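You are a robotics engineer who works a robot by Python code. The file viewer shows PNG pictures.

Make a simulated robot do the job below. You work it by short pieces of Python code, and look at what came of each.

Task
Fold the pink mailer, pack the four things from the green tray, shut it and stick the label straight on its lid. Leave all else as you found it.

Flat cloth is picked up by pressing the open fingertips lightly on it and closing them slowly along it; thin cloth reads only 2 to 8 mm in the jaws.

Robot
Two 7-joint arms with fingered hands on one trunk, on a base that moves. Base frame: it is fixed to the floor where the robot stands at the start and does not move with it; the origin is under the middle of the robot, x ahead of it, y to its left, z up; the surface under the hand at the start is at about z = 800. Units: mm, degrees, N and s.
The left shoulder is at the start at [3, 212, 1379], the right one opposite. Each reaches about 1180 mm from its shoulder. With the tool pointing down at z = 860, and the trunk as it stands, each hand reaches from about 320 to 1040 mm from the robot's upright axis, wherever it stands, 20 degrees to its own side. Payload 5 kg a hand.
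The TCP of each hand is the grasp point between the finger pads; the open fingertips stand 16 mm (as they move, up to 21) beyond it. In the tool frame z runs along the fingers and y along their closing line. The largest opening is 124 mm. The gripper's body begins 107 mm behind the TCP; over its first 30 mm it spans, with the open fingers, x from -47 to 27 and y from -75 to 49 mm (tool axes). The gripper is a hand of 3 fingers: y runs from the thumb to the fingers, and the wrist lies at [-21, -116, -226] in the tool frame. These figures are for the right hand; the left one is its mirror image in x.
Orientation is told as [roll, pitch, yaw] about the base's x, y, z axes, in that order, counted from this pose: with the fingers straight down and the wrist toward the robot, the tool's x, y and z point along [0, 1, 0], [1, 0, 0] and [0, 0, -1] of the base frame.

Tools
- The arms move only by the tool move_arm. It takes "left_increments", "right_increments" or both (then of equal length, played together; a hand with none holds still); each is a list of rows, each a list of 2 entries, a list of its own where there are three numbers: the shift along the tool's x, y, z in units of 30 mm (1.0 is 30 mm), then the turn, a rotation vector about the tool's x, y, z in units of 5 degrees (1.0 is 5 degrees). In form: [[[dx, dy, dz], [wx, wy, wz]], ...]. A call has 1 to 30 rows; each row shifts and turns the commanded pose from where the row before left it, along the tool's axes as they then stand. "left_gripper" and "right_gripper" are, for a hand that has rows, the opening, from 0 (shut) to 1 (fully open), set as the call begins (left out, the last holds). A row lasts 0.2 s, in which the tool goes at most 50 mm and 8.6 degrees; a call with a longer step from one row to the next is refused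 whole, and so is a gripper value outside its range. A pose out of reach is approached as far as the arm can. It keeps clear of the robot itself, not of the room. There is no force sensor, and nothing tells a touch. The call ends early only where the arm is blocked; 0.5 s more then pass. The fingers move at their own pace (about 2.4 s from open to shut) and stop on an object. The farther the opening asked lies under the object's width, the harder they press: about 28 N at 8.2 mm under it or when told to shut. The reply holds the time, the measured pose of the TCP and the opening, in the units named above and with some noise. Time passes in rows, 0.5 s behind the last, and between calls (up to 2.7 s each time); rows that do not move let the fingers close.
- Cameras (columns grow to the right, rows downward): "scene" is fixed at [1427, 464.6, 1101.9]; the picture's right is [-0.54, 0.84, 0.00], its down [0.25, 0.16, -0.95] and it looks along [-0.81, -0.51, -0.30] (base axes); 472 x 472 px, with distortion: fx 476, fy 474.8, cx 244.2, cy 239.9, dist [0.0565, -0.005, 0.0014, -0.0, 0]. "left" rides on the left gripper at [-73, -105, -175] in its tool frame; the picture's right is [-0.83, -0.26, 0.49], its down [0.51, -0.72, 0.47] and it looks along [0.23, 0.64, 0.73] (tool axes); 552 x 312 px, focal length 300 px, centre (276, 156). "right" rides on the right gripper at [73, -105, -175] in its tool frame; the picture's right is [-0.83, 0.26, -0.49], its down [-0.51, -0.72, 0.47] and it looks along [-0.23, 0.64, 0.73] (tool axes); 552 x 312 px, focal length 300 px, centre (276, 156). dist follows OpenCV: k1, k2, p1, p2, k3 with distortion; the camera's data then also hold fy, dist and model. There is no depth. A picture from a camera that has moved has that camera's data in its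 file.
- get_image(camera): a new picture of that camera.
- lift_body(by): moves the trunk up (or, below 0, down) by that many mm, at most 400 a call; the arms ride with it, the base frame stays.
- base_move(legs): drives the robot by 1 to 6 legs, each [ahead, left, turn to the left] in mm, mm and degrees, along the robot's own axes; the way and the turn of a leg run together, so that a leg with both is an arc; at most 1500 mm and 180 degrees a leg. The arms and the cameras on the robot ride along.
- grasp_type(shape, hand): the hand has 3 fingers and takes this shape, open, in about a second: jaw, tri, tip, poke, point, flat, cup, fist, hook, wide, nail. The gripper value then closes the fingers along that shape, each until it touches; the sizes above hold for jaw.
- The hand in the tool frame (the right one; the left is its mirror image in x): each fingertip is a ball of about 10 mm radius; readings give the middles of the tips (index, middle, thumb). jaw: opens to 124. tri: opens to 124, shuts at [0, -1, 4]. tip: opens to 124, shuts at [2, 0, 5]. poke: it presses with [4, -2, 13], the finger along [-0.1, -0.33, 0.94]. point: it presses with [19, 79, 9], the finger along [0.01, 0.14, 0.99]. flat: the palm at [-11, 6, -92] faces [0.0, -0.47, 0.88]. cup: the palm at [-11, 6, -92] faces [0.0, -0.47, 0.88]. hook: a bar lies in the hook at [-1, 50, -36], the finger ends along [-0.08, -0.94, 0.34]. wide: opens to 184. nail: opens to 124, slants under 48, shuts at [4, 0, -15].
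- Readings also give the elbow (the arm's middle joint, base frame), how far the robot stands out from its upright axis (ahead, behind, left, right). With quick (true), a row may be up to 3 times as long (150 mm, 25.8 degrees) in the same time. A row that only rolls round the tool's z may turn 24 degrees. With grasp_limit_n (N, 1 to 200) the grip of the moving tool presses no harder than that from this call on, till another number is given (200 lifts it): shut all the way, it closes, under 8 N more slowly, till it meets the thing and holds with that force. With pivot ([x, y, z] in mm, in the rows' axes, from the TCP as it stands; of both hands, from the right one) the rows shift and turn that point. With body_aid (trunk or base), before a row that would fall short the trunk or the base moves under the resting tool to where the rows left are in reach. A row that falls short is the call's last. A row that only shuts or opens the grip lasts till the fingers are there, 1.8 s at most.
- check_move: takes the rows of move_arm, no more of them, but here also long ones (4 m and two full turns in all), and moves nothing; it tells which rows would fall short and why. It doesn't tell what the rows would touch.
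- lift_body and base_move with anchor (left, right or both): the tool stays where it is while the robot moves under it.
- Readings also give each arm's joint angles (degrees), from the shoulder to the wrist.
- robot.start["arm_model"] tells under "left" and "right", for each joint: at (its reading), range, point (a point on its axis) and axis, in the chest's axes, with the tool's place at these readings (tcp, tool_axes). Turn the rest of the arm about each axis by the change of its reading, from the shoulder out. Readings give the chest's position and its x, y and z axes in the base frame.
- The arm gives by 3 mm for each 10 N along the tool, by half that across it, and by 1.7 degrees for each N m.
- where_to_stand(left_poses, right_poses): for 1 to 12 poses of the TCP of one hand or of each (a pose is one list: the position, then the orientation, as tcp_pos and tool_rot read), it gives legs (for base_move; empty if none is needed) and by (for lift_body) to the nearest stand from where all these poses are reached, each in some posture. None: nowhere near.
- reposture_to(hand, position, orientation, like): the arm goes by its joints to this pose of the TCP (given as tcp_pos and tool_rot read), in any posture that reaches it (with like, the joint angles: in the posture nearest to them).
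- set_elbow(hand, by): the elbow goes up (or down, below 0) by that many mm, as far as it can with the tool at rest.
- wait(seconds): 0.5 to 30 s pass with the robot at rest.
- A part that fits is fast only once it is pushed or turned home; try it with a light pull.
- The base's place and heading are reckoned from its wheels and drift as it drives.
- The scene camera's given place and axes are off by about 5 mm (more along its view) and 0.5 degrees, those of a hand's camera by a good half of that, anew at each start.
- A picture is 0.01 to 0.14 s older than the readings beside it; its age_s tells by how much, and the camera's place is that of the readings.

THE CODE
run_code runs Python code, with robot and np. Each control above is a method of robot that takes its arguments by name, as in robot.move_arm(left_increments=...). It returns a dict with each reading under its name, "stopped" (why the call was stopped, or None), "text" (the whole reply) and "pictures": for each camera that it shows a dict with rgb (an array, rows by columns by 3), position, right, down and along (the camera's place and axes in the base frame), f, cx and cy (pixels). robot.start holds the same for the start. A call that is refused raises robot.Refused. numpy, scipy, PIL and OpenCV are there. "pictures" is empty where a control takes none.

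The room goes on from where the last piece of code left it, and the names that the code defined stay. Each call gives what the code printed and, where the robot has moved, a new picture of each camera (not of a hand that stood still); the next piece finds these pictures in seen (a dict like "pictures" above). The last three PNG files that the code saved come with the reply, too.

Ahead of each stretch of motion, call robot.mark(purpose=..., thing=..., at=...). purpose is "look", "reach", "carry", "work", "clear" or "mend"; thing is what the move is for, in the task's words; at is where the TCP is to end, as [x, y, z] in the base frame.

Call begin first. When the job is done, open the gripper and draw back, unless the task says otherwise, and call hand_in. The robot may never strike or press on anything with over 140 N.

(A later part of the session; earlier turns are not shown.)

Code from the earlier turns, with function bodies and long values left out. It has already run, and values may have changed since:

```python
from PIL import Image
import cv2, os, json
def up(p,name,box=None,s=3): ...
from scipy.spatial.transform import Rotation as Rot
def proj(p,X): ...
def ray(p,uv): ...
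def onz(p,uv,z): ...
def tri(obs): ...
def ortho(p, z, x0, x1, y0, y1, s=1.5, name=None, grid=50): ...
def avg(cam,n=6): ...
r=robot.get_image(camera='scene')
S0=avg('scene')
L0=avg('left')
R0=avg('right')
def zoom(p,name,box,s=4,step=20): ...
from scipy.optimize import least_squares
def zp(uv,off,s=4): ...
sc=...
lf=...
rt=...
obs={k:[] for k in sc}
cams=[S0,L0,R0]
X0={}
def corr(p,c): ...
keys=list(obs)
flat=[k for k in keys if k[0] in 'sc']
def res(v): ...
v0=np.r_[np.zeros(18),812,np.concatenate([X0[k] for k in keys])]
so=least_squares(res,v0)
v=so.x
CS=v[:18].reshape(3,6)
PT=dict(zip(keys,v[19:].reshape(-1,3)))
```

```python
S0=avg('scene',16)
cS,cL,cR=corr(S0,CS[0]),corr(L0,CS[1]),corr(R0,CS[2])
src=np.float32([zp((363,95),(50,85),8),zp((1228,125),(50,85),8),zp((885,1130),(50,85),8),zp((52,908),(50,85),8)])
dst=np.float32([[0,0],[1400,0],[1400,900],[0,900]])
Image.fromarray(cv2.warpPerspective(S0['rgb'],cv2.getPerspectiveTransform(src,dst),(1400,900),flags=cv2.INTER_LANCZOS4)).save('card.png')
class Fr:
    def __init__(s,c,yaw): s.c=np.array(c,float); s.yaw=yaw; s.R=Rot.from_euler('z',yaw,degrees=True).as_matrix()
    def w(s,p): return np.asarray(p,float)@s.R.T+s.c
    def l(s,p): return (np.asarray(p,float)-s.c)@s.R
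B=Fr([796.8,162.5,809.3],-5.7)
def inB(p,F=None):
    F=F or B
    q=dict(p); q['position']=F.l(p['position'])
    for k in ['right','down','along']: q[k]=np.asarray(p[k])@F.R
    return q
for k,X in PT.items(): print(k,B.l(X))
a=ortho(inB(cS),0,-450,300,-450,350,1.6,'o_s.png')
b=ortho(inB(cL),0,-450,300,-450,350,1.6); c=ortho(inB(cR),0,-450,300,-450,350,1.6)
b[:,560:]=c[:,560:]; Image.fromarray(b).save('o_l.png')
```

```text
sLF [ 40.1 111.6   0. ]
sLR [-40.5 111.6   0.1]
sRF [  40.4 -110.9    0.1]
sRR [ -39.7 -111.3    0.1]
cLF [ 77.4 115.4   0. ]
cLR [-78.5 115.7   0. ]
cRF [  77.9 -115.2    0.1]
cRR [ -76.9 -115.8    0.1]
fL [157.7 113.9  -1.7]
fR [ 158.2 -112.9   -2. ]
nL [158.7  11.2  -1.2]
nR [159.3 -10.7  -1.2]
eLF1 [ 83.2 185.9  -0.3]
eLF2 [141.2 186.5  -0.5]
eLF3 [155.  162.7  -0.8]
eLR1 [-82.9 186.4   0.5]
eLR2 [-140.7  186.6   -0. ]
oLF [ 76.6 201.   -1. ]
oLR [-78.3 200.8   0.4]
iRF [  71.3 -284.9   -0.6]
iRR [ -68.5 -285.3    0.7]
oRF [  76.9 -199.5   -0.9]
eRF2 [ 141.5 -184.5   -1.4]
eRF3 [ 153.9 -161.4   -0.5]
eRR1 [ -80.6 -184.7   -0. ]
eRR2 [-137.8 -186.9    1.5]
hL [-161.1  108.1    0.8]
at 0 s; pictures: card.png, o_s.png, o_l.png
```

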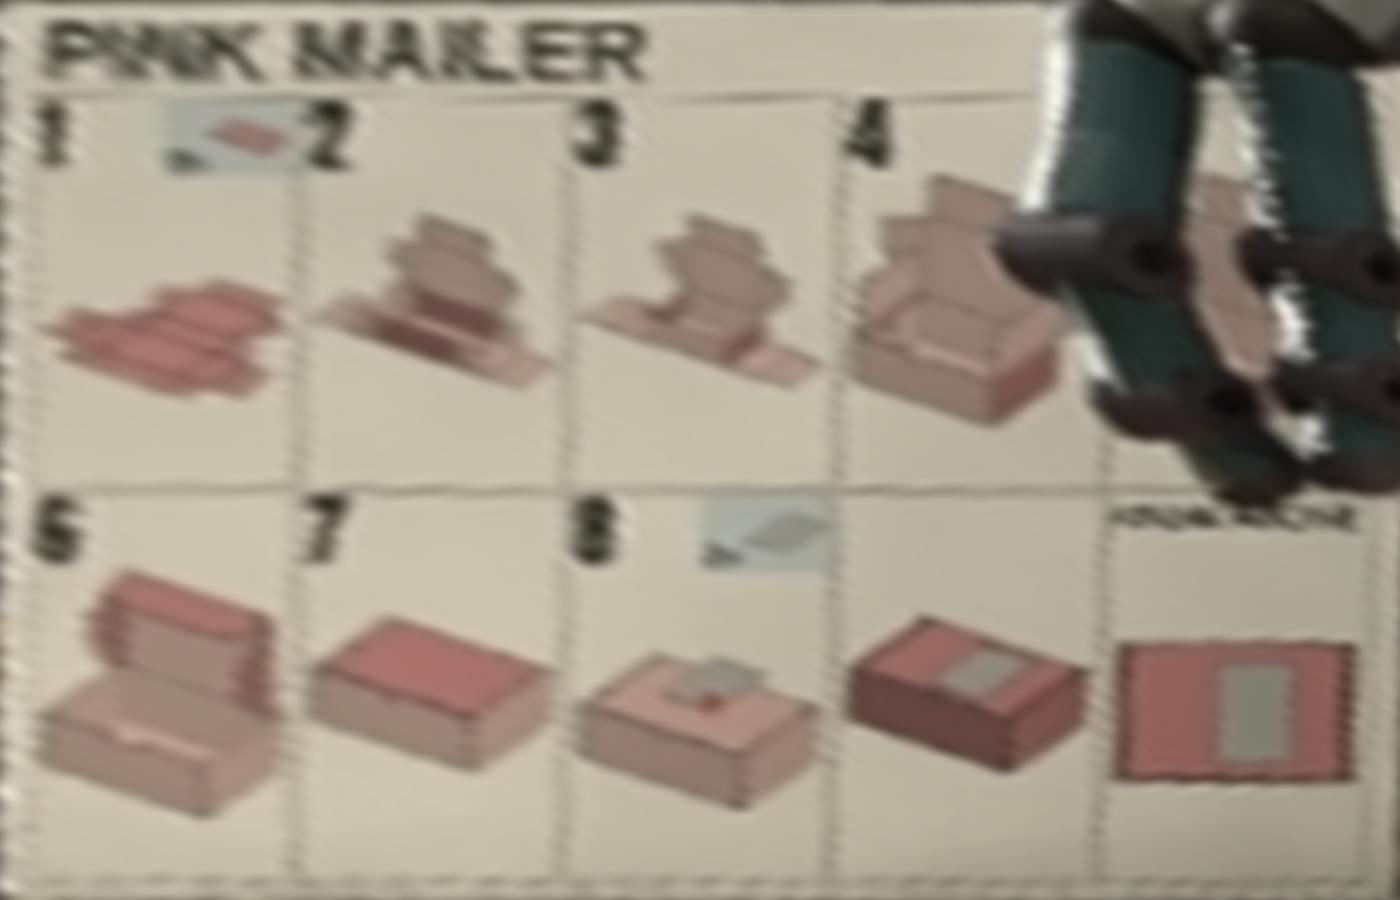

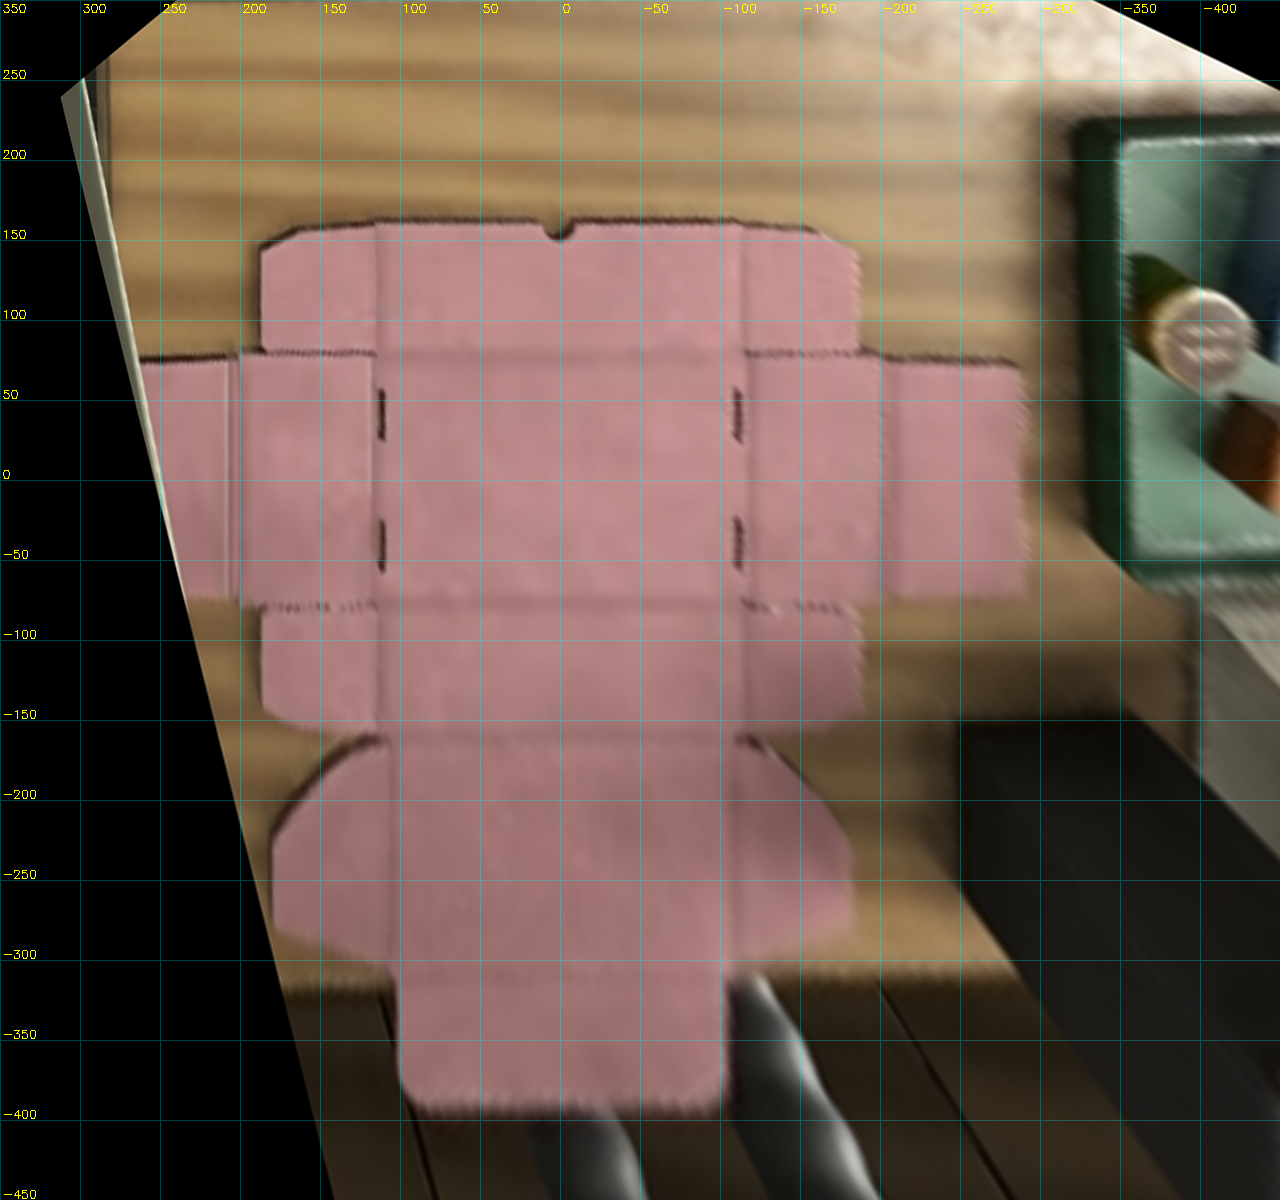

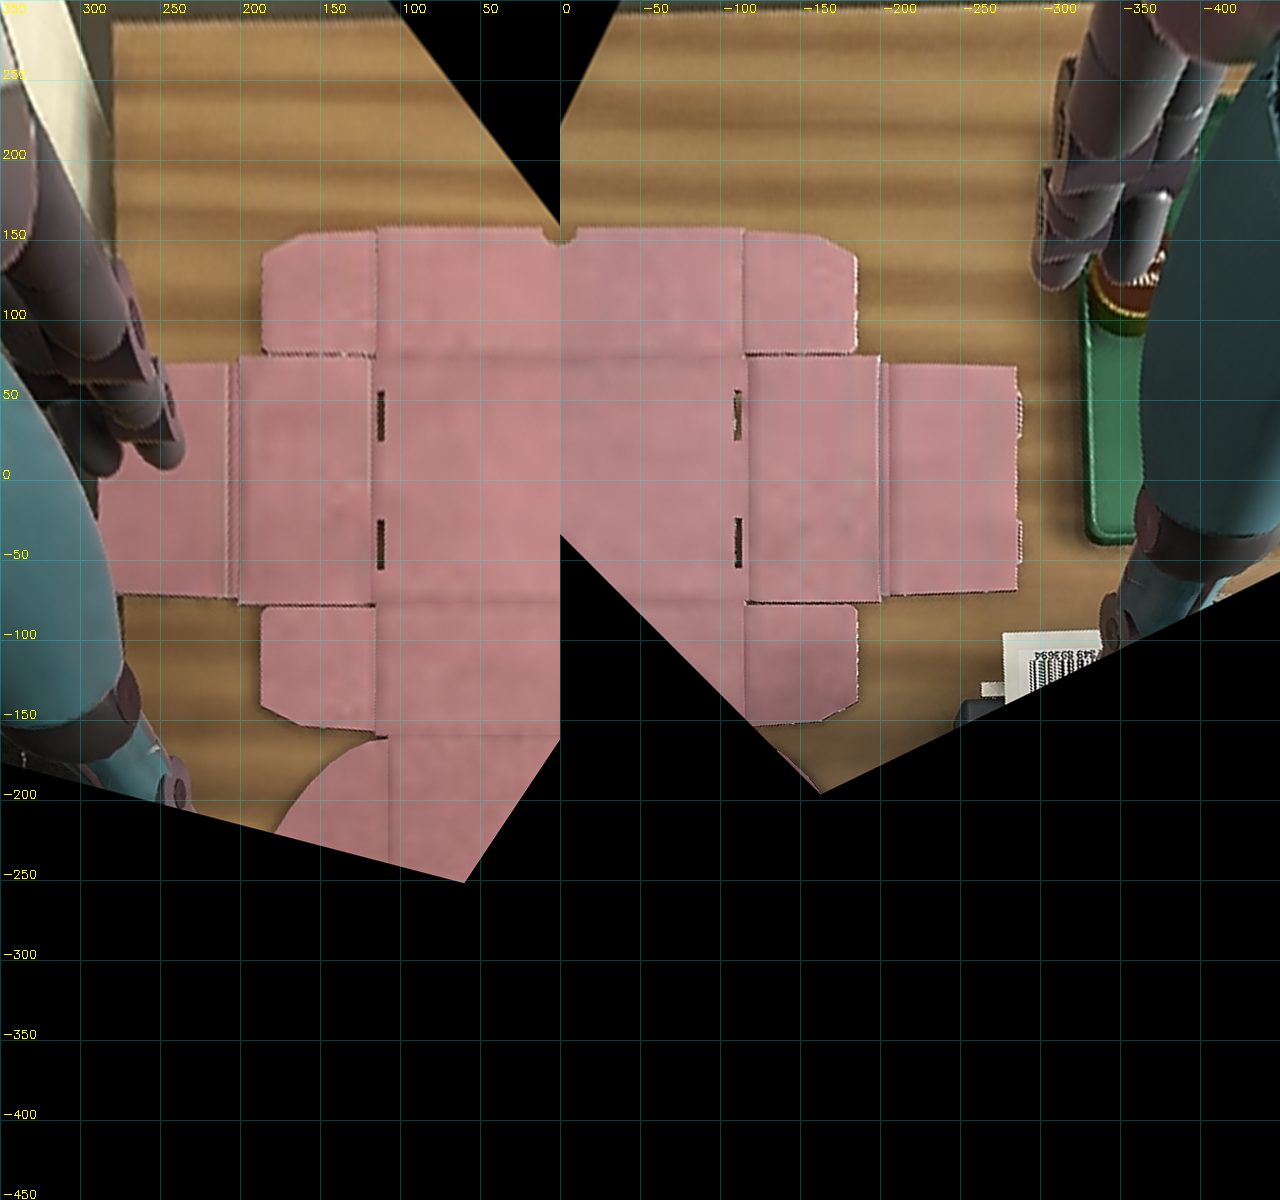

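```python
def gam(rgb,g=.6): return (255*(rgb/255.)**g).astype(np.uint8)
zoom(gam(L0['rgb']),'a.png',(0,0,552,312),2.6)
zoom(gam(S0['rgb']),'b.png',(0,0,472,472),2.8)
zoom(gam(S0['rgb'],.7),'c.png',(180,170,280,240),12,10)
```

```text
at 0 s; pictures: a.png, b.png, c.png
```

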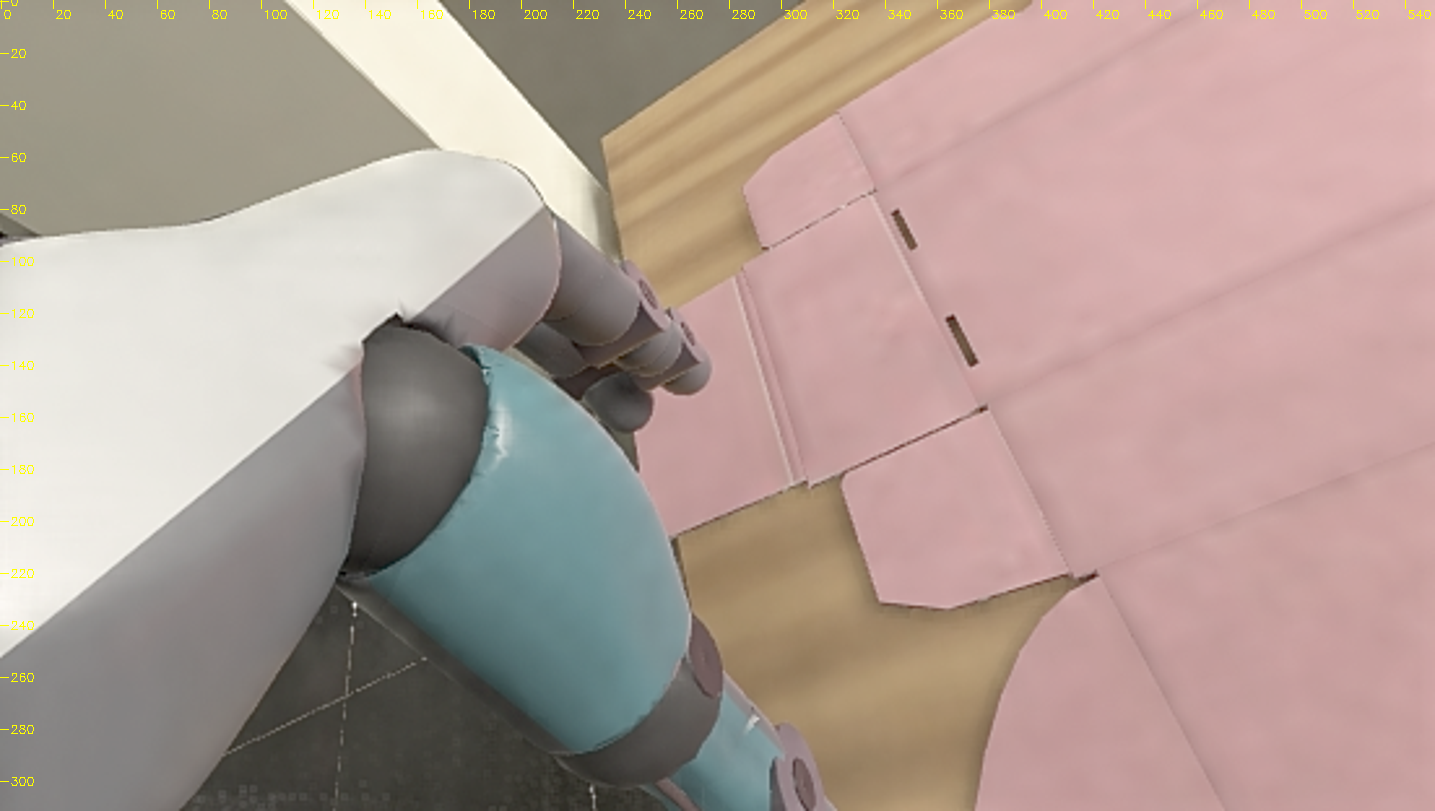

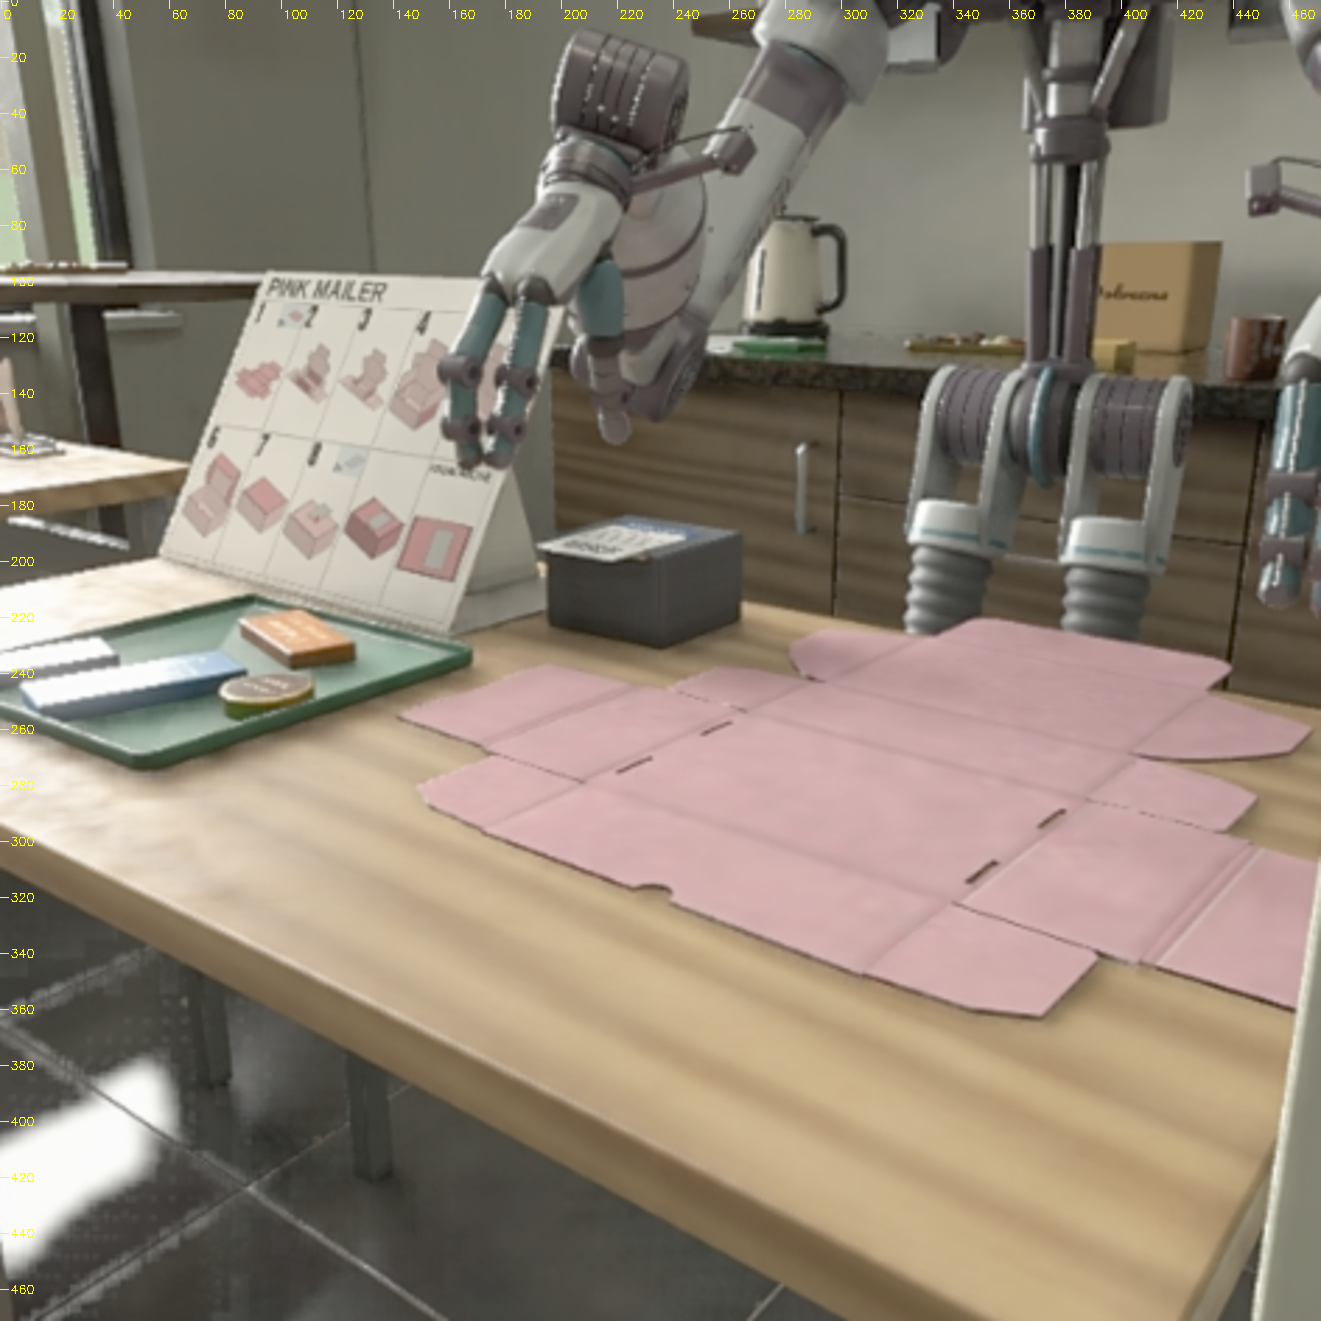

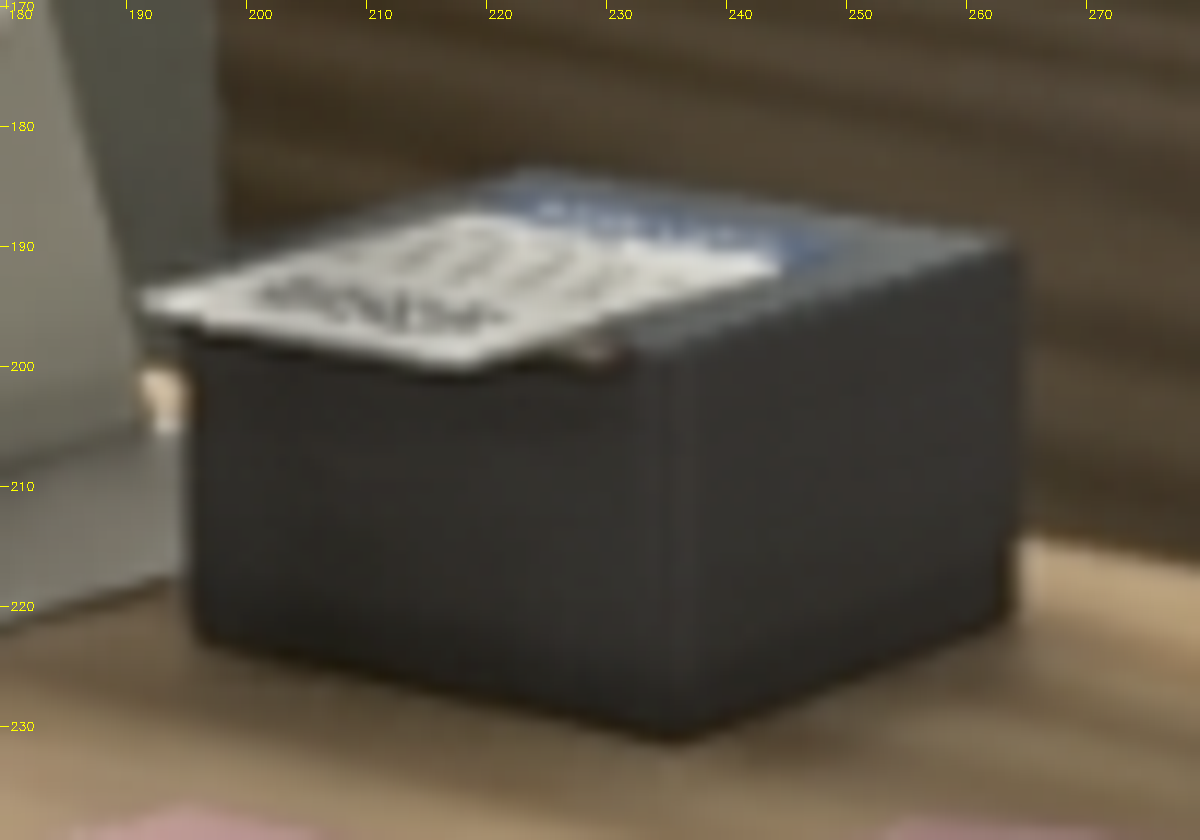

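```python
R0m=np.array([[0,1,0],[1,0,0],[0,0,-1]],float).T
def RM(rpy): return Rot.from_euler('xyz',rpy,degrees=True).as_matrix()@R0m
def RPY(R): return Rot.from_matrix(R@R0m.T).as_euler('xyz',degrees=True)
AM=robot.start['arm_model']
def fk(h,q):
    m=AM[h]; R=np.eye(3); t=np.zeros(3); pts=[]
    for i in range(7):
        a=np.array(m['axis'][i]); a=a/np.linalg.norm(a); p=np.array(m['point'][i])
        pts.append(R@p+t)
        Ri=Rot.from_rotvec(a*np.radians(q[i]-m['at'][i])).as_matrix()
        t=t+R@(p-Ri@p); R=R@Ri
    return R@np.array(m['tcp'])+t, R@np.array(m['tool_axes']).T, np.array(pts)
ST=dict(robot.start)
def chest(st=None):
    st=st or ST
    return np.array(st['chest position'],float),np.array(st['chest axes'],float).T
def ik(h,p,R,q0=None,ch=None,w=.05):
    c,Rc=ch or chest(); q0=np.array(q0 if q0 is not None else ST[h+'_joint angles'],float)
    lo,hi=np.array(AM[h]['range']).T
    pl=Rc.T@(np.asarray(p)-c); Rl=Rc.T@R
    def f(q):
        P,RR,_=fk(h,q); return np.r_[P-pl,200*Rot.from_matrix(RR@Rl.T).as_rotvec(),w*(q-q0)]
    s=least_squares(f,np.clip(q0,lo+2,hi-2),bounds=(lo+1,hi-1))
    pts=fk(h,s.x)[2]@Rc.T+c
    return s.x,float(np.linalg.norm(s.fun[:6])),pts
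# door frame / wall
def azline(p,uv): d=ray(p,uv); return np.array(p['position'][:2]),d[:2]/np.linalg.norm(d[:2])
for uv in [(168,0),(232,72),(110,0),(168,56)]: o,d=azline(cL,uv); print('L',uv,o,d[1]/d[0])
for uv in [(471,307),(447,470)]: o,d=azline(cS,uv); print('S',uv,o,d[1]/d[0])
# table edges, same height from two cameras
for z in (803,806,809):
    print(z,'corner L',B.l(onz(cL,zp((46,213),(220,0)),z)),'far edge S',B.l(onz(cS,(0,293),z)),B.l(onz(cS,(315,470),z)),'left S',B.l(onz(cS,(456,402),z)),B.l(onz(cS,(421,470),z)),'R far',B.l(onz(cR,(192,0),z)),B.l(onz(cR,(322,100),z)))
print(robot.get_image(camera='scene').keys())
def RB(rpy): return B.R@RM(rpy)
for nm,h,p,rpy in [('pin','left',[5,70,14],[0,-25,-90]),('nail','right',[150,-50,10],[0,5,0]),('sideR','right',[0,-270,10],[0,0,90]),('sideRtop','right',[0,-60,100],[0,0,90]),('sideL','left',[0,290,0],[0,-30,-90]),('tuck','right',[-390,-50,20],[0,-45,30])]:
    q,e,pts=ik(h,B.w(p),RB(rpy)); print(nm,q,round(e,1),B.l(pts[3]),B.l(pts[5]))
```

```text
L (168, 0) [547.7 303.6] 0.2373568422497825
L (232, 72) [547.7 303.6] 0.23728654872898297
L (110, 0) [547.7 303.6] 0.36494617472485935
L (168, 56) [547.7 303.6] 0.367714793128451
S (471, 307) [1425.1  464.8] 0.09096597188118324
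S (447, 470) [1425.1  464.8] 0.09022352068151587
803 corner L [297.  282.4  -6.3] far edge S [ 300.4 -332.8   -6.3] [310.9 213.4  -6.3] left S [146.3 276.4  -6.3] [256.2 279.6  -6.3] R far [300.7 -31.3  -6.3] [ 305.1 -334.8   -6.3]
806 corner L [291.5 280.8  -3.3] far edge S [ 303.3 -325.7   -3.3] [313.7 214.9  -3.3] left S [150.8 277.3  -3.3] [259.6 280.4  -3.3] R far [296.3 -33.1  -3.3] [ 300.6 -333.8   -3.3]
809 corner L [286.1 279.2  -0.3] far edge S [ 306.3 -318.7   -0.3] [316.6 216.5  -0.3] left S [155.4 278.2  -0.3] [263.  281.3  -0.3] R far [291.9 -34.8  -0.3] [ 296.2 -332.9   -0.3]
dict_keys(['stopped', 'text', 'taken', 'pictures'])
pin [  67.    12.    15.3    9.3   48.1  -92.7 -118.5] 23.8 [-385.1  118.8  368.6] [ -6.5 258.5 185.8]
nail [ 71.  -15.8 -33.    9.3   3.4 -42.8  38.8] 19.5 [-346.2 -262.2  398.8] [ 29.  -84.7 243.5]
sideR [ 47.9   9.8 -18.2  56.4  54.9 -84.6 -75.2] 0.2 [-409.6 -489.5  235.4] [  21.1 -385.7  235.6]
sideRtop [ 56.2  -3.6 -24.3  52.6  48.9 -82.1 -62. ] 0.2 [-375.  -370.1  284.6] [  21.1 -175.8  325.6]
sideL [  65.9   24.3   16.1    9.1   51.   -91.3 -126.7] 89.3 [-427.8  211.8  377.4] [-89.4 436.7 200.9]
tuck [ 10.5  24.9 -69.7 113.6 -66.  -48.   80.9] 0.2 [-693.6 -618.7  123.2] [-588.3 -189.1   97.9]
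at 0 s; pictures: none, as the robot has not moved
```

```python
zt=804
a=onz(cS,zp((885,1130),(50,85),8),zt); b=onz(cS,zp((52,908),(50,85),8),zt); print('card bottom',B.l(a),B.l(b))
e=(b-a)/np.linalg.norm(b-a)
d=ray(cS,zp((363,95),(50,85),8)); o=cS['position']; t=((b-o)@e)/(d@e); tp=o+t*d; print('card top far',B.l(tp),'near',B.l(tp-(b-a)))
print(proj(cS,tp-(b-a)))
for nm,uv in [('pr front left',(680,745)),('pr front right',(192,640)),('pr rear left',(1020,615))]: print(nm,B.l(onz(cS,zp(uv,(180,170),12),zt)))
X,e_=tri([(cS,zp((470,368),(180,170),12)),(cR,zp((772,1075),(0,0)))]); print('label corner',B.l(X),e_)
zl=X[2]
for nm,uv in [('fl',(470,368)),('fr',(137,298)),('rl',(783,265)),('rr',(465,212))]: print('label',nm,B.l(onz(cS,zp(uv,(180,170),12),zl)))
for uv in [(50,274),(168,236),(90,213)]: print('tray',B.l(onz(cS,uv,zt+8)))
for bx,by in [(100,130),(130,160),(160,160)]:
  c,Rc=chest(); Rz=Rot.from_euler('z',-5.7,degrees=True).as_matrix(); ch=(Rz@c+np.array([bx,by,0]),Rz@Rc)
  print(bx,by,B.l(ch[0]))
  for nm,h,p,rpy in [('pin','left',[5,70,14],[0,-25,-90]),('nail','right',[150,-50,10],[0,5,0]),('sideR','right',[0,-270,10],[0,0,90]),('sideR45','right',[50,-250,10],[0,0,0]),('sideRtop','right',[0,-60,100],[0,0,90]),('sideL','left',[0,290,0],[0,-30,-90]),('tuck','right',[-390,-50,20],[0,-45,50]),('item','right',[150,-550,30],[0,0,0])]:
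    q,e,pts=ik(h,B.w(p),RB(rpy),ch=ch); print('  ',nm,q,round(e,1),B.l(pts[3]),B.l(pts[5]))
```

```text
card bottom [ -94.2 -419.7   -5.3] [-102.3 -849.    -5.3]
card top far [-255.  -846.1  262.4] near [-246.8 -416.8  262.4]
[205. 100.]
pr front left [-166.5 -259.1   -5.3]
pr front right [-161.7 -375.4   -5.3]
pr rear left [-276.5 -263.4   -5.3]
label corner [-117.9 -265.8   71.9] [0.1707659782853913, 0.44645657103760916]
label fl [-117.8 -265.2   71.9]
label fr [-121.8 -347.7   71.9]
label rl [-217.8 -276.4   71.9]
label rr [-217.4 -353.8   71.9]
tray [ 225.2 -323.9    2.7]
tray [ -34.4 -329.7    2.7]
tray [ -45.4 -609.5    2.7]
100 130 [-706.4 -103.1  571.8]
   pin [ 38.3  10.    5.1  59.9  67.8 -99.3 -92.3] 0.1 [-410.   194.6  187. ] [ 26.2 270.2 169.6]
   nail [ 49.8  -2.3 -33.7  56.5   4.5 -67.   31.7] 0.1 [-339.  -275.5  241.1] [ 54.2 -71.4 244.8]
   sideR [ 38.6  17.9 -17.6  72.3  60.7 -91.  -76.1] 0.1 [-415.3 -451.7  198.2] [  21.2 -385.7  235.6]
   sideR45 [ 31.4  18.1 -27.   89.2  10.7 -70.   27. ] 0.0 [-465.8 -448.4  165. ] [ -65.8 -271.3  235.6]
   sideRtop [ 44.8   7.  -27.9  77.8  55.7 -90.1 -57.5] 0.1 [-367.4 -356.8  213.8] [  21.2 -175.7  325.6]
   sideL [  54.5   22.6   17.9   21.4   59.1 -108.  -118.2] 0.7 [-339.8  302.9  300.8] [ 20.6 502.7 138. ]
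   tuck [-15.3  36.1 -40.6 123.2  -4.1  -0.9  14.1] 0.1 [-811.1 -577.9  188.1] [-528.7 -248.6   97.8]
   item [ 43.1  28.8 -14.5  61.7  33.1 -57.9  -2.3] 0.1 [-407.6 -537.1  248.7] [  34.2 -571.2  255.6]
130 160 [-679.6  -70.3  571.8]
   pin [ 33.7   9.1   2.9  67.7  69.1 -97.8 -88.2] 0.1 [-413.8  218.6  164.9] [ 26.3 270.2 169.6]
   nail [ 45.4   1.7 -33.2  65.7   5.4 -70.4  31.1] 0.0 [-337.1 -277.   214.5] [ 54.3 -71.4 244.8]
   sideR [ 35.1  21.1 -16.   76.9  62.6 -92.2 -76.1] 0.1 [-415.5 -445.4  190.3] [  21.3 -385.7  235.6]
   sideR45 [ 27.8  21.5 -25.   93.8  12.5 -70.3  26.3] 0.0 [-467.2 -443.3  160.7] [ -65.8 -271.3  235.6]
   sideRtop [ 41.6  11.  -27.3  84.2  57.7 -91.4 -56.2] 0.1 [-363.1 -356.9  199.9] [  21.2 -175.7  325.6]
   sideL [  42.8   20.    15.8   42.5   68.4 -109.9 -107.5] 0.2 [-369.  314.  229.] [ 21.1 502.9 137.6]
   tuck [-20.8  39.3 -37.1 124.8  -3.4   2.9  13.2] 0.1 [-811.8 -568.4  215.9] [-528.7 -248.6   97.8]
   item [ 39.7  31.6 -12.2  65.   35.5 -58.6  -3.9] 0.1 [-406.4 -526.   243.2] [  34.2 -571.2  255.6]
160 160 [-649.7  -67.3  571.8]
   pin [ 29.5   9.8   2.3  73.9  70.8 -97.7 -85.8] 0.1 [-414.2  227.1  149. ] [ 26.3 270.2 169.6]
   nail [ 42.    3.4 -33.6  72.4   4.9 -73.2  32.1] 0.0 [-329.2 -287.9  195.8] [ 54.3 -71.3 244.8]
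   sideR [ 31.5  23.1 -15.8  82.5  63.9 -92.1 -74. ] 0.1 [-412.5 -457.8  181. ] [  21.3 -385.7  235.6]
   sideR45 [ 24.5  23.  -24.5  98.5  12.1 -71.4  27.4] 0.0 [-462.2 -452.   154.6] [ -65.8 -271.3  235.6]
   sideRtop [ 39.   13.1 -28.2  89.8  58.5 -91.4 -53.5] 0.1 [-352.5 -370.6  188.9] [  21.3 -175.7  325.6]
   sideL [  36.9   19.9   16.    51.6   72.  -110.8 -103.6] 0.2 [-375.6  316.3  200.7] [ 21.2 502.9 137.6]
   tuck [-25.4  39.2 -35.7 125.9  -4.2   4.7  11.3] 0.1 [-809.4 -565.3  229. ] [-528.7 -248.6   97.8]
   item [ 35.2  33.5 -10.8  71.1  35.9 -59.9  -2. ] 0.1 [-407.  -537.4  232.2] [  34.2 -571.2  255.6]
at 0 s; pictures: none, as the robot has not moved
```

```python
def upd(r,show=True):
    global ST
    ST=dict(ST); ST.update({k:v for k,v in r.items() if k not in('pictures',)})
    if show: rep(r)
    return r
def rep(r=None):
    r=r or ST
    print('t',ST['time'],'stopped',r.get('stopped'))
    for h in('left','right'):
        p=np.array(ST[h+'_tcp_pos']); R=RM(ST[h+'_tool_rot'])
        print(h,'B',B.l(p),'rpy',RPY(B.R.T@R),'w',ST[h+'_grip_width'],'elb',B.l(ST[h+'_elbow']),'err',(p-CMD[h][0])@B.R if 'CMD' in globals() else '')
robot.mark(purpose='reach',thing='pink mailer',at=[795,150,965])
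r=robot.base_move(legs=[[110,265,0]]); print(r['text']); upd(r)
```

```text
time: 3.1
left_tcp_pos: [765.4, 640.1, 935.0]
left_tool_rot: [0.0, -0.1, -0.3]
left_grip_width: 123.8
left_shape: jaw
left_fingertips: [[-9.6, 70.9, 4.3], [15.4, 70.9, 4.8], [-0.1, -72.4, 2.7]]
left_joint angles: [20.2, 26.0, 2.5, 107.0, 25.0, -82.9, 5.3]
left_elbow: [254.5, 693.3, 970.8]
right_tcp_pos: [793.6, 147.6, 966.0]
right_tool_rot: [0.0, 0.0, -0.4]
right_grip_width: 123.7
right_shape: jaw
right_fingertips: [[9.0, 70.9, 3.4], [-16.2, 71.4, 5.7], [-0.4, -71.6, 2.0]]
right_joint angles: [33.6, 18.6, -26.1, 107.9, 11.8, -90.4, 29.7]
right_elbow: [346.3, -81.2, 983.9]
trunk travel left (down, up): [-563.0, 0.0]
robot x, y, heading: [111.9, 268.3, -0.4]
stands out: [779.0, 260.0, 501.0, 434.0]
chest position: [93.8, 268.5, 1380.5]
chest axes: [[0.9931, -0.0075, -0.1168], [0.0076, 1.0, 0.0005], [0.1168, -0.0014, 0.9932]]
t 3.1 stopped None
left B [-78.7 472.1 125.7] rpy [ 0.  -0.1  5.4] w 123.8 elb [-592.3  474.3  161.5] err 
right B [ -1.7 -15.1 156.7] rpy [0.  0.  5.3] w 123.7 elb [-424.1 -287.2  174.6] err
at 3 s; pictures: scene, right, left
```

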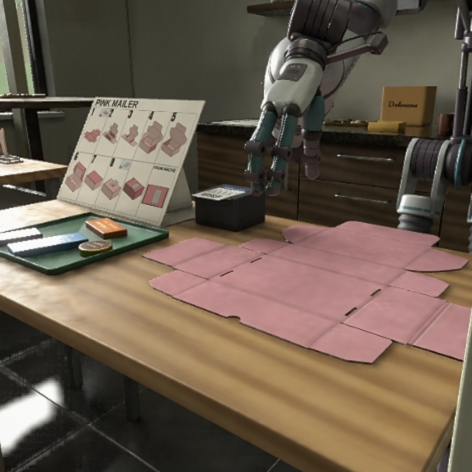

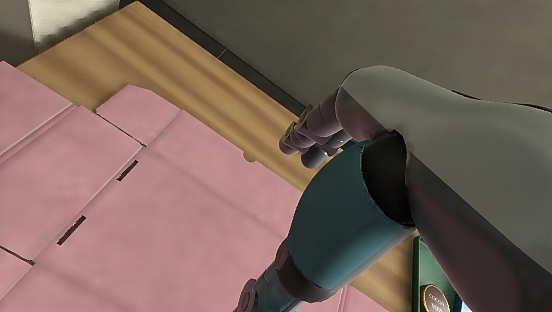

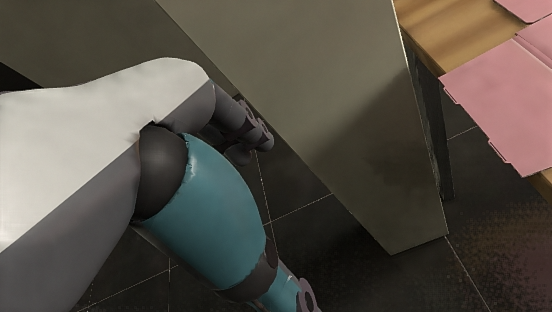

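```python
S1=avg('scene',12);L1=avg('left',4);R1=avg('right',4)
c1S,c1L,c1R=corr(S1,CS[0]),corr(L1,CS[1]),corr(R1,CS[2])
for uv in [(393,254),(446,235)]: print('floor',onz(c1L,uv,0),B.l(onz(c1L,uv,0)))
for uv in [(150,5),(300,112)]: print('wall',B.l(onz(c1R,uv,0)))
src=np.float32([zp((363,95),(50,85),8),(205,100.5),zp((885,1130),(50,85),8),zp((52,908),(50,85),8)])
Image.fromarray(cv2.warpPerspective(S1['rgb'],cv2.getPerspectiveTransform(src,dst),(1400,900),flags=cv2.INTER_LANCZOS4)).save('card.png')
zoom(gam(L1['rgb']),'a.png',(0,0,552,312),2.6)
zoom(gam(R1['rgb'],.8),'b.png',(0,0,552,312),2.6)
```

```text
floor [969.3 638.    0. ] [ 124.5  490.3 -809.3]
floor [951.1 459.4   0. ] [ 124.   310.8 -809.3]
wall [1282.9  789.5 -809.3]
wall [1327.3 -229.6 -809.3]
at 3 s; pictures: card.png, a.png, b.png
```

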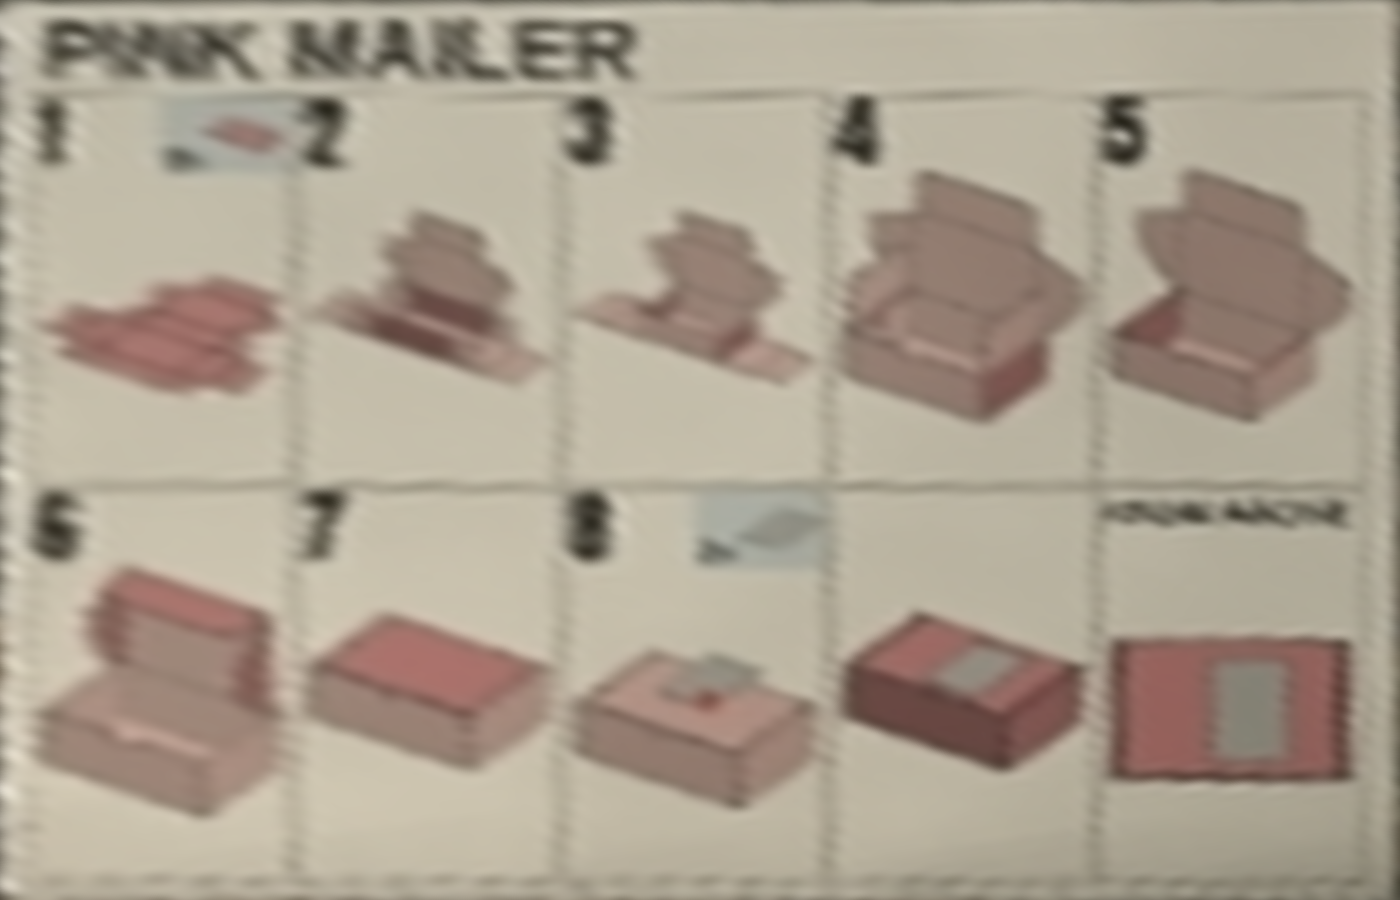

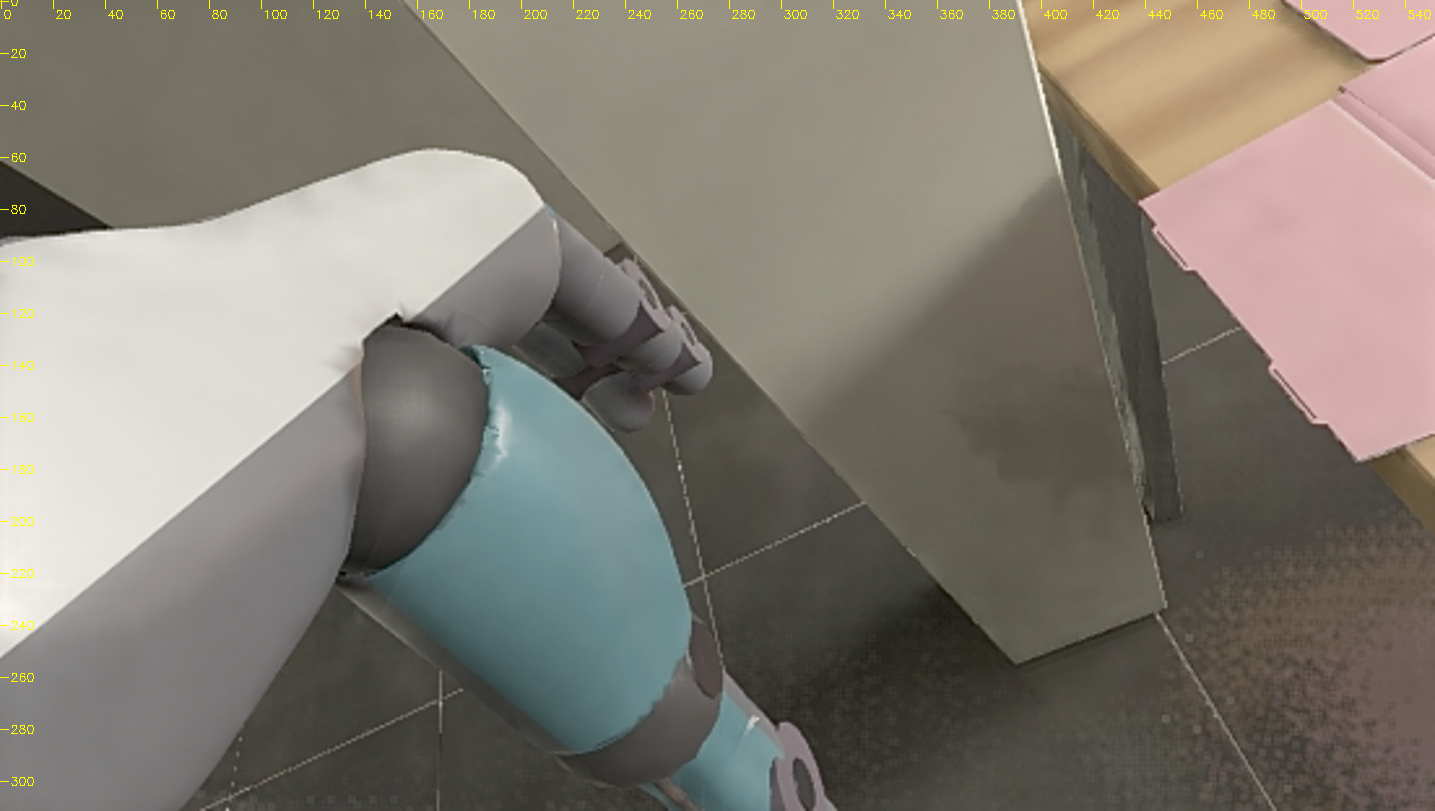

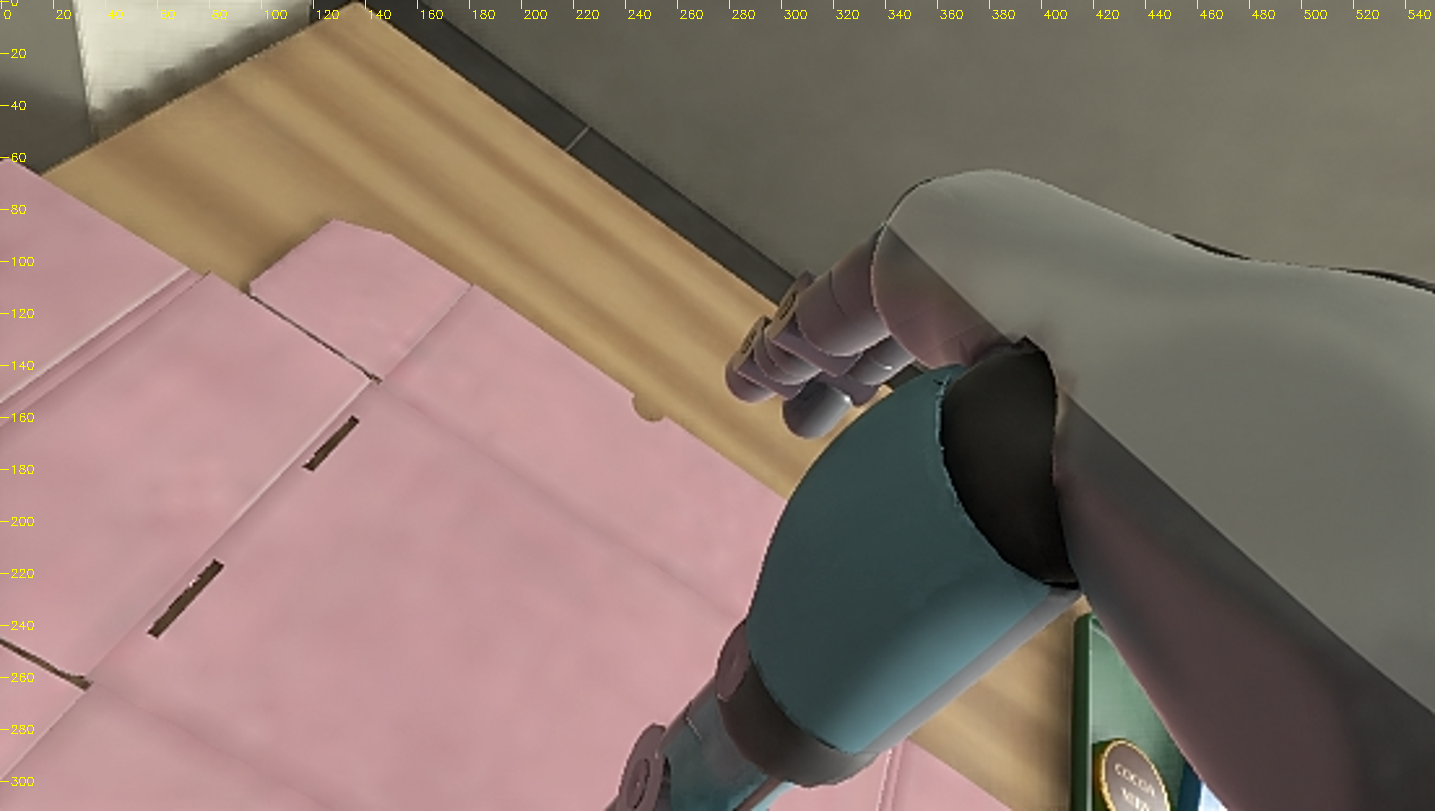

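```python
r1=dict(sLF=(331,444),sLR=(186,599),cLF=(379,380),cLR=(88,684),fL=(472,284),nL=(636,394),nR=(670,419),eLF1=(249,288),eLF2=(334,219),eLF3=(392,234),oLF=(210,272))
l1=dict(iLF=(1139,203),iLR=(1358,461),oLF=(1339,88))
obs2={k:list(v) for k,v in obs.items()}
for k,v_ in r1.items(): obs2[k].append((4,zp(v_,(0,0),2.6)))
for k,v_ in l1.items(): obs2.setdefault(k,[]).append((3,zp(v_,(0,0),2.6)))
keys=list(obs2); X1={k:(PT[k] if k in PT else onz(c1L,obs2[k][0][1],809)) for k in keys}
def drift(p,d):
    Rz=Rot.from_euler('z',d[2],degrees=True).as_matrix(); c=np.array([800,160,0.]); q=dict(p)
    q['position']=Rz@(np.asarray(p['position'])-c)+c+[d[0],d[1],0]
    for k in['right','down','along']: q[k]=Rz@np.asarray(p[k])
    return q
def res(v):
    cs=v[:18].reshape(3,6); d=v[19:22]; Xs=v[22:].reshape(-1,3); r=[]
    cc=[drift(corr(cams[i],cs[i]),d) for i in range(3)]+[corr(L1,cs[1]),corr(R1,cs[2])]
    for k,X in zip(keys,Xs):
        for i,uv in obs2[k]: r+=list((proj(cc[i],X)-uv)/.6)
        r.append((X[2]-v[18])/(.3 if k in flat else 3))
    r+=list(cs[0]/[4,4,7,.4,.4,.4])+list(cs[1]/[2,2,2,.25,.25,.25])+list(cs[2]/[2,2,2,.25,.25,.25])+list(d/[8,8,.6])
    return np.array(r)
so=least_squares(res,np.r_[CS.ravel(),809,0,0,0,np.concatenate([X1[k] for k in keys])]); v=so.x; print(so.cost)
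CS=v[:18].reshape(3,6); DR=v[19:22]; print(np.round(CS,2).tolist(),v[18],np.round(DR,2).tolist())
print('sd z',np.sqrt(np.diag(np.linalg.inv(so.jac.T@so.jac)))[18])
PT=dict(zip(keys,v[22:].reshape(-1,3)))
c=np.mean([PT[k] for k in flat],0); dv=sum(PT[a]-PT[b] for a,b in[('sLF','sRF'),('sLR','sRR'),('cLF','cRF'),('cLR','cRR')])
B=Fr(c,np.degrees(np.arctan2(-dv[0],dv[1]))); print(B.c,B.yaw)
for k in keys: print(k,B.l(PT[k]),end='; ')
def C(p,cam):
    if cam=='scene': return drift(corr(p,CS[0]),DR)
    return corr(p,CS[1 if cam=='left' else 2])
zoom(S1,'a.png',(220,60,360,220),8,10)
for h in ['right']:
    for t in ST[h+'_fingertips']: print(proj(C(S1,'scene'),np.array(ST[h+'_tcp_pos'])+RM(ST[h+'_tool_rot'])@np.array(t)), proj(C(R1,'right'),np.array(ST[h+'_tcp_pos'])+RM(ST[h+'_tool_rot'])@np.array(t)))
```

```text
20.61042184200077
[[2.82, 0.93, 3.09, -0.39, -0.14, -0.11], [-0.17, -0.02, 2.01, -0.0, 0.16, 0.08], [1.52, 0.35, -1.5, 0.1, -0.04, 0.07]] 809.1516906001535 [0.59, 2.48, 0.13]
sd z 2.4297669027717044
[797.3 165.3 809.2] -5.696534491543039
sLF [ 39.6 111.8  -0. ]; sLR [-40.3 111.5   0. ]; sRF [  40.  -111.2    0. ]; sRR [ -40.2 -111.7   -0. ]; cLF [ 77.7 115.8   0. ]; cLR [-77.  115.5  -0.1]; cRF [  77.6 -115.5    0. ]; cRR [ -77.4 -116.3   -0. ]; fL [157.4 115.   -1.2]; fR [ 157.6 -113.    -1.6]; nL [158.8  11.7  -0.8]; nR [158.5 -11.1  -0.8]; eLF1 [ 81.9 185.4  -0.7]; eLF2 [140.4 186.4  -0.6]; eLF3 [154.1 162.7  -0.9]; eLR1 [-82.4 186.    0.2]; eLR2 [-140.   186.1   -0.4]; oLF [ 76.7 200.9  -0.9]; oLR [-77.9 200.4   0. ]; iRF [  71.  -285.4   -0.2]; iRR [ -68.8 -286.2    0.6]; oRF [  76.5 -199.9   -0.6]; eRF2 [ 140.9 -184.8   -0.9]; eRF3 [ 153.4 -161.6   -0.2]; eRR1 [ -81.  -185.4   -0.2]; eRR2 [-138.3 -187.7    1. ]; hL [-160.1  107.7    0.5]; iLF [ 69.7 287.   -0.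 ]; iLR [-70.8 287.8  -0. ]; [272.5 193. ] [287.4 144. ]
[256.6 192.6] [309.3 159.4]
[311.6 175.9] [242.8 325.2]
at 3 s; pictures: a.png
```

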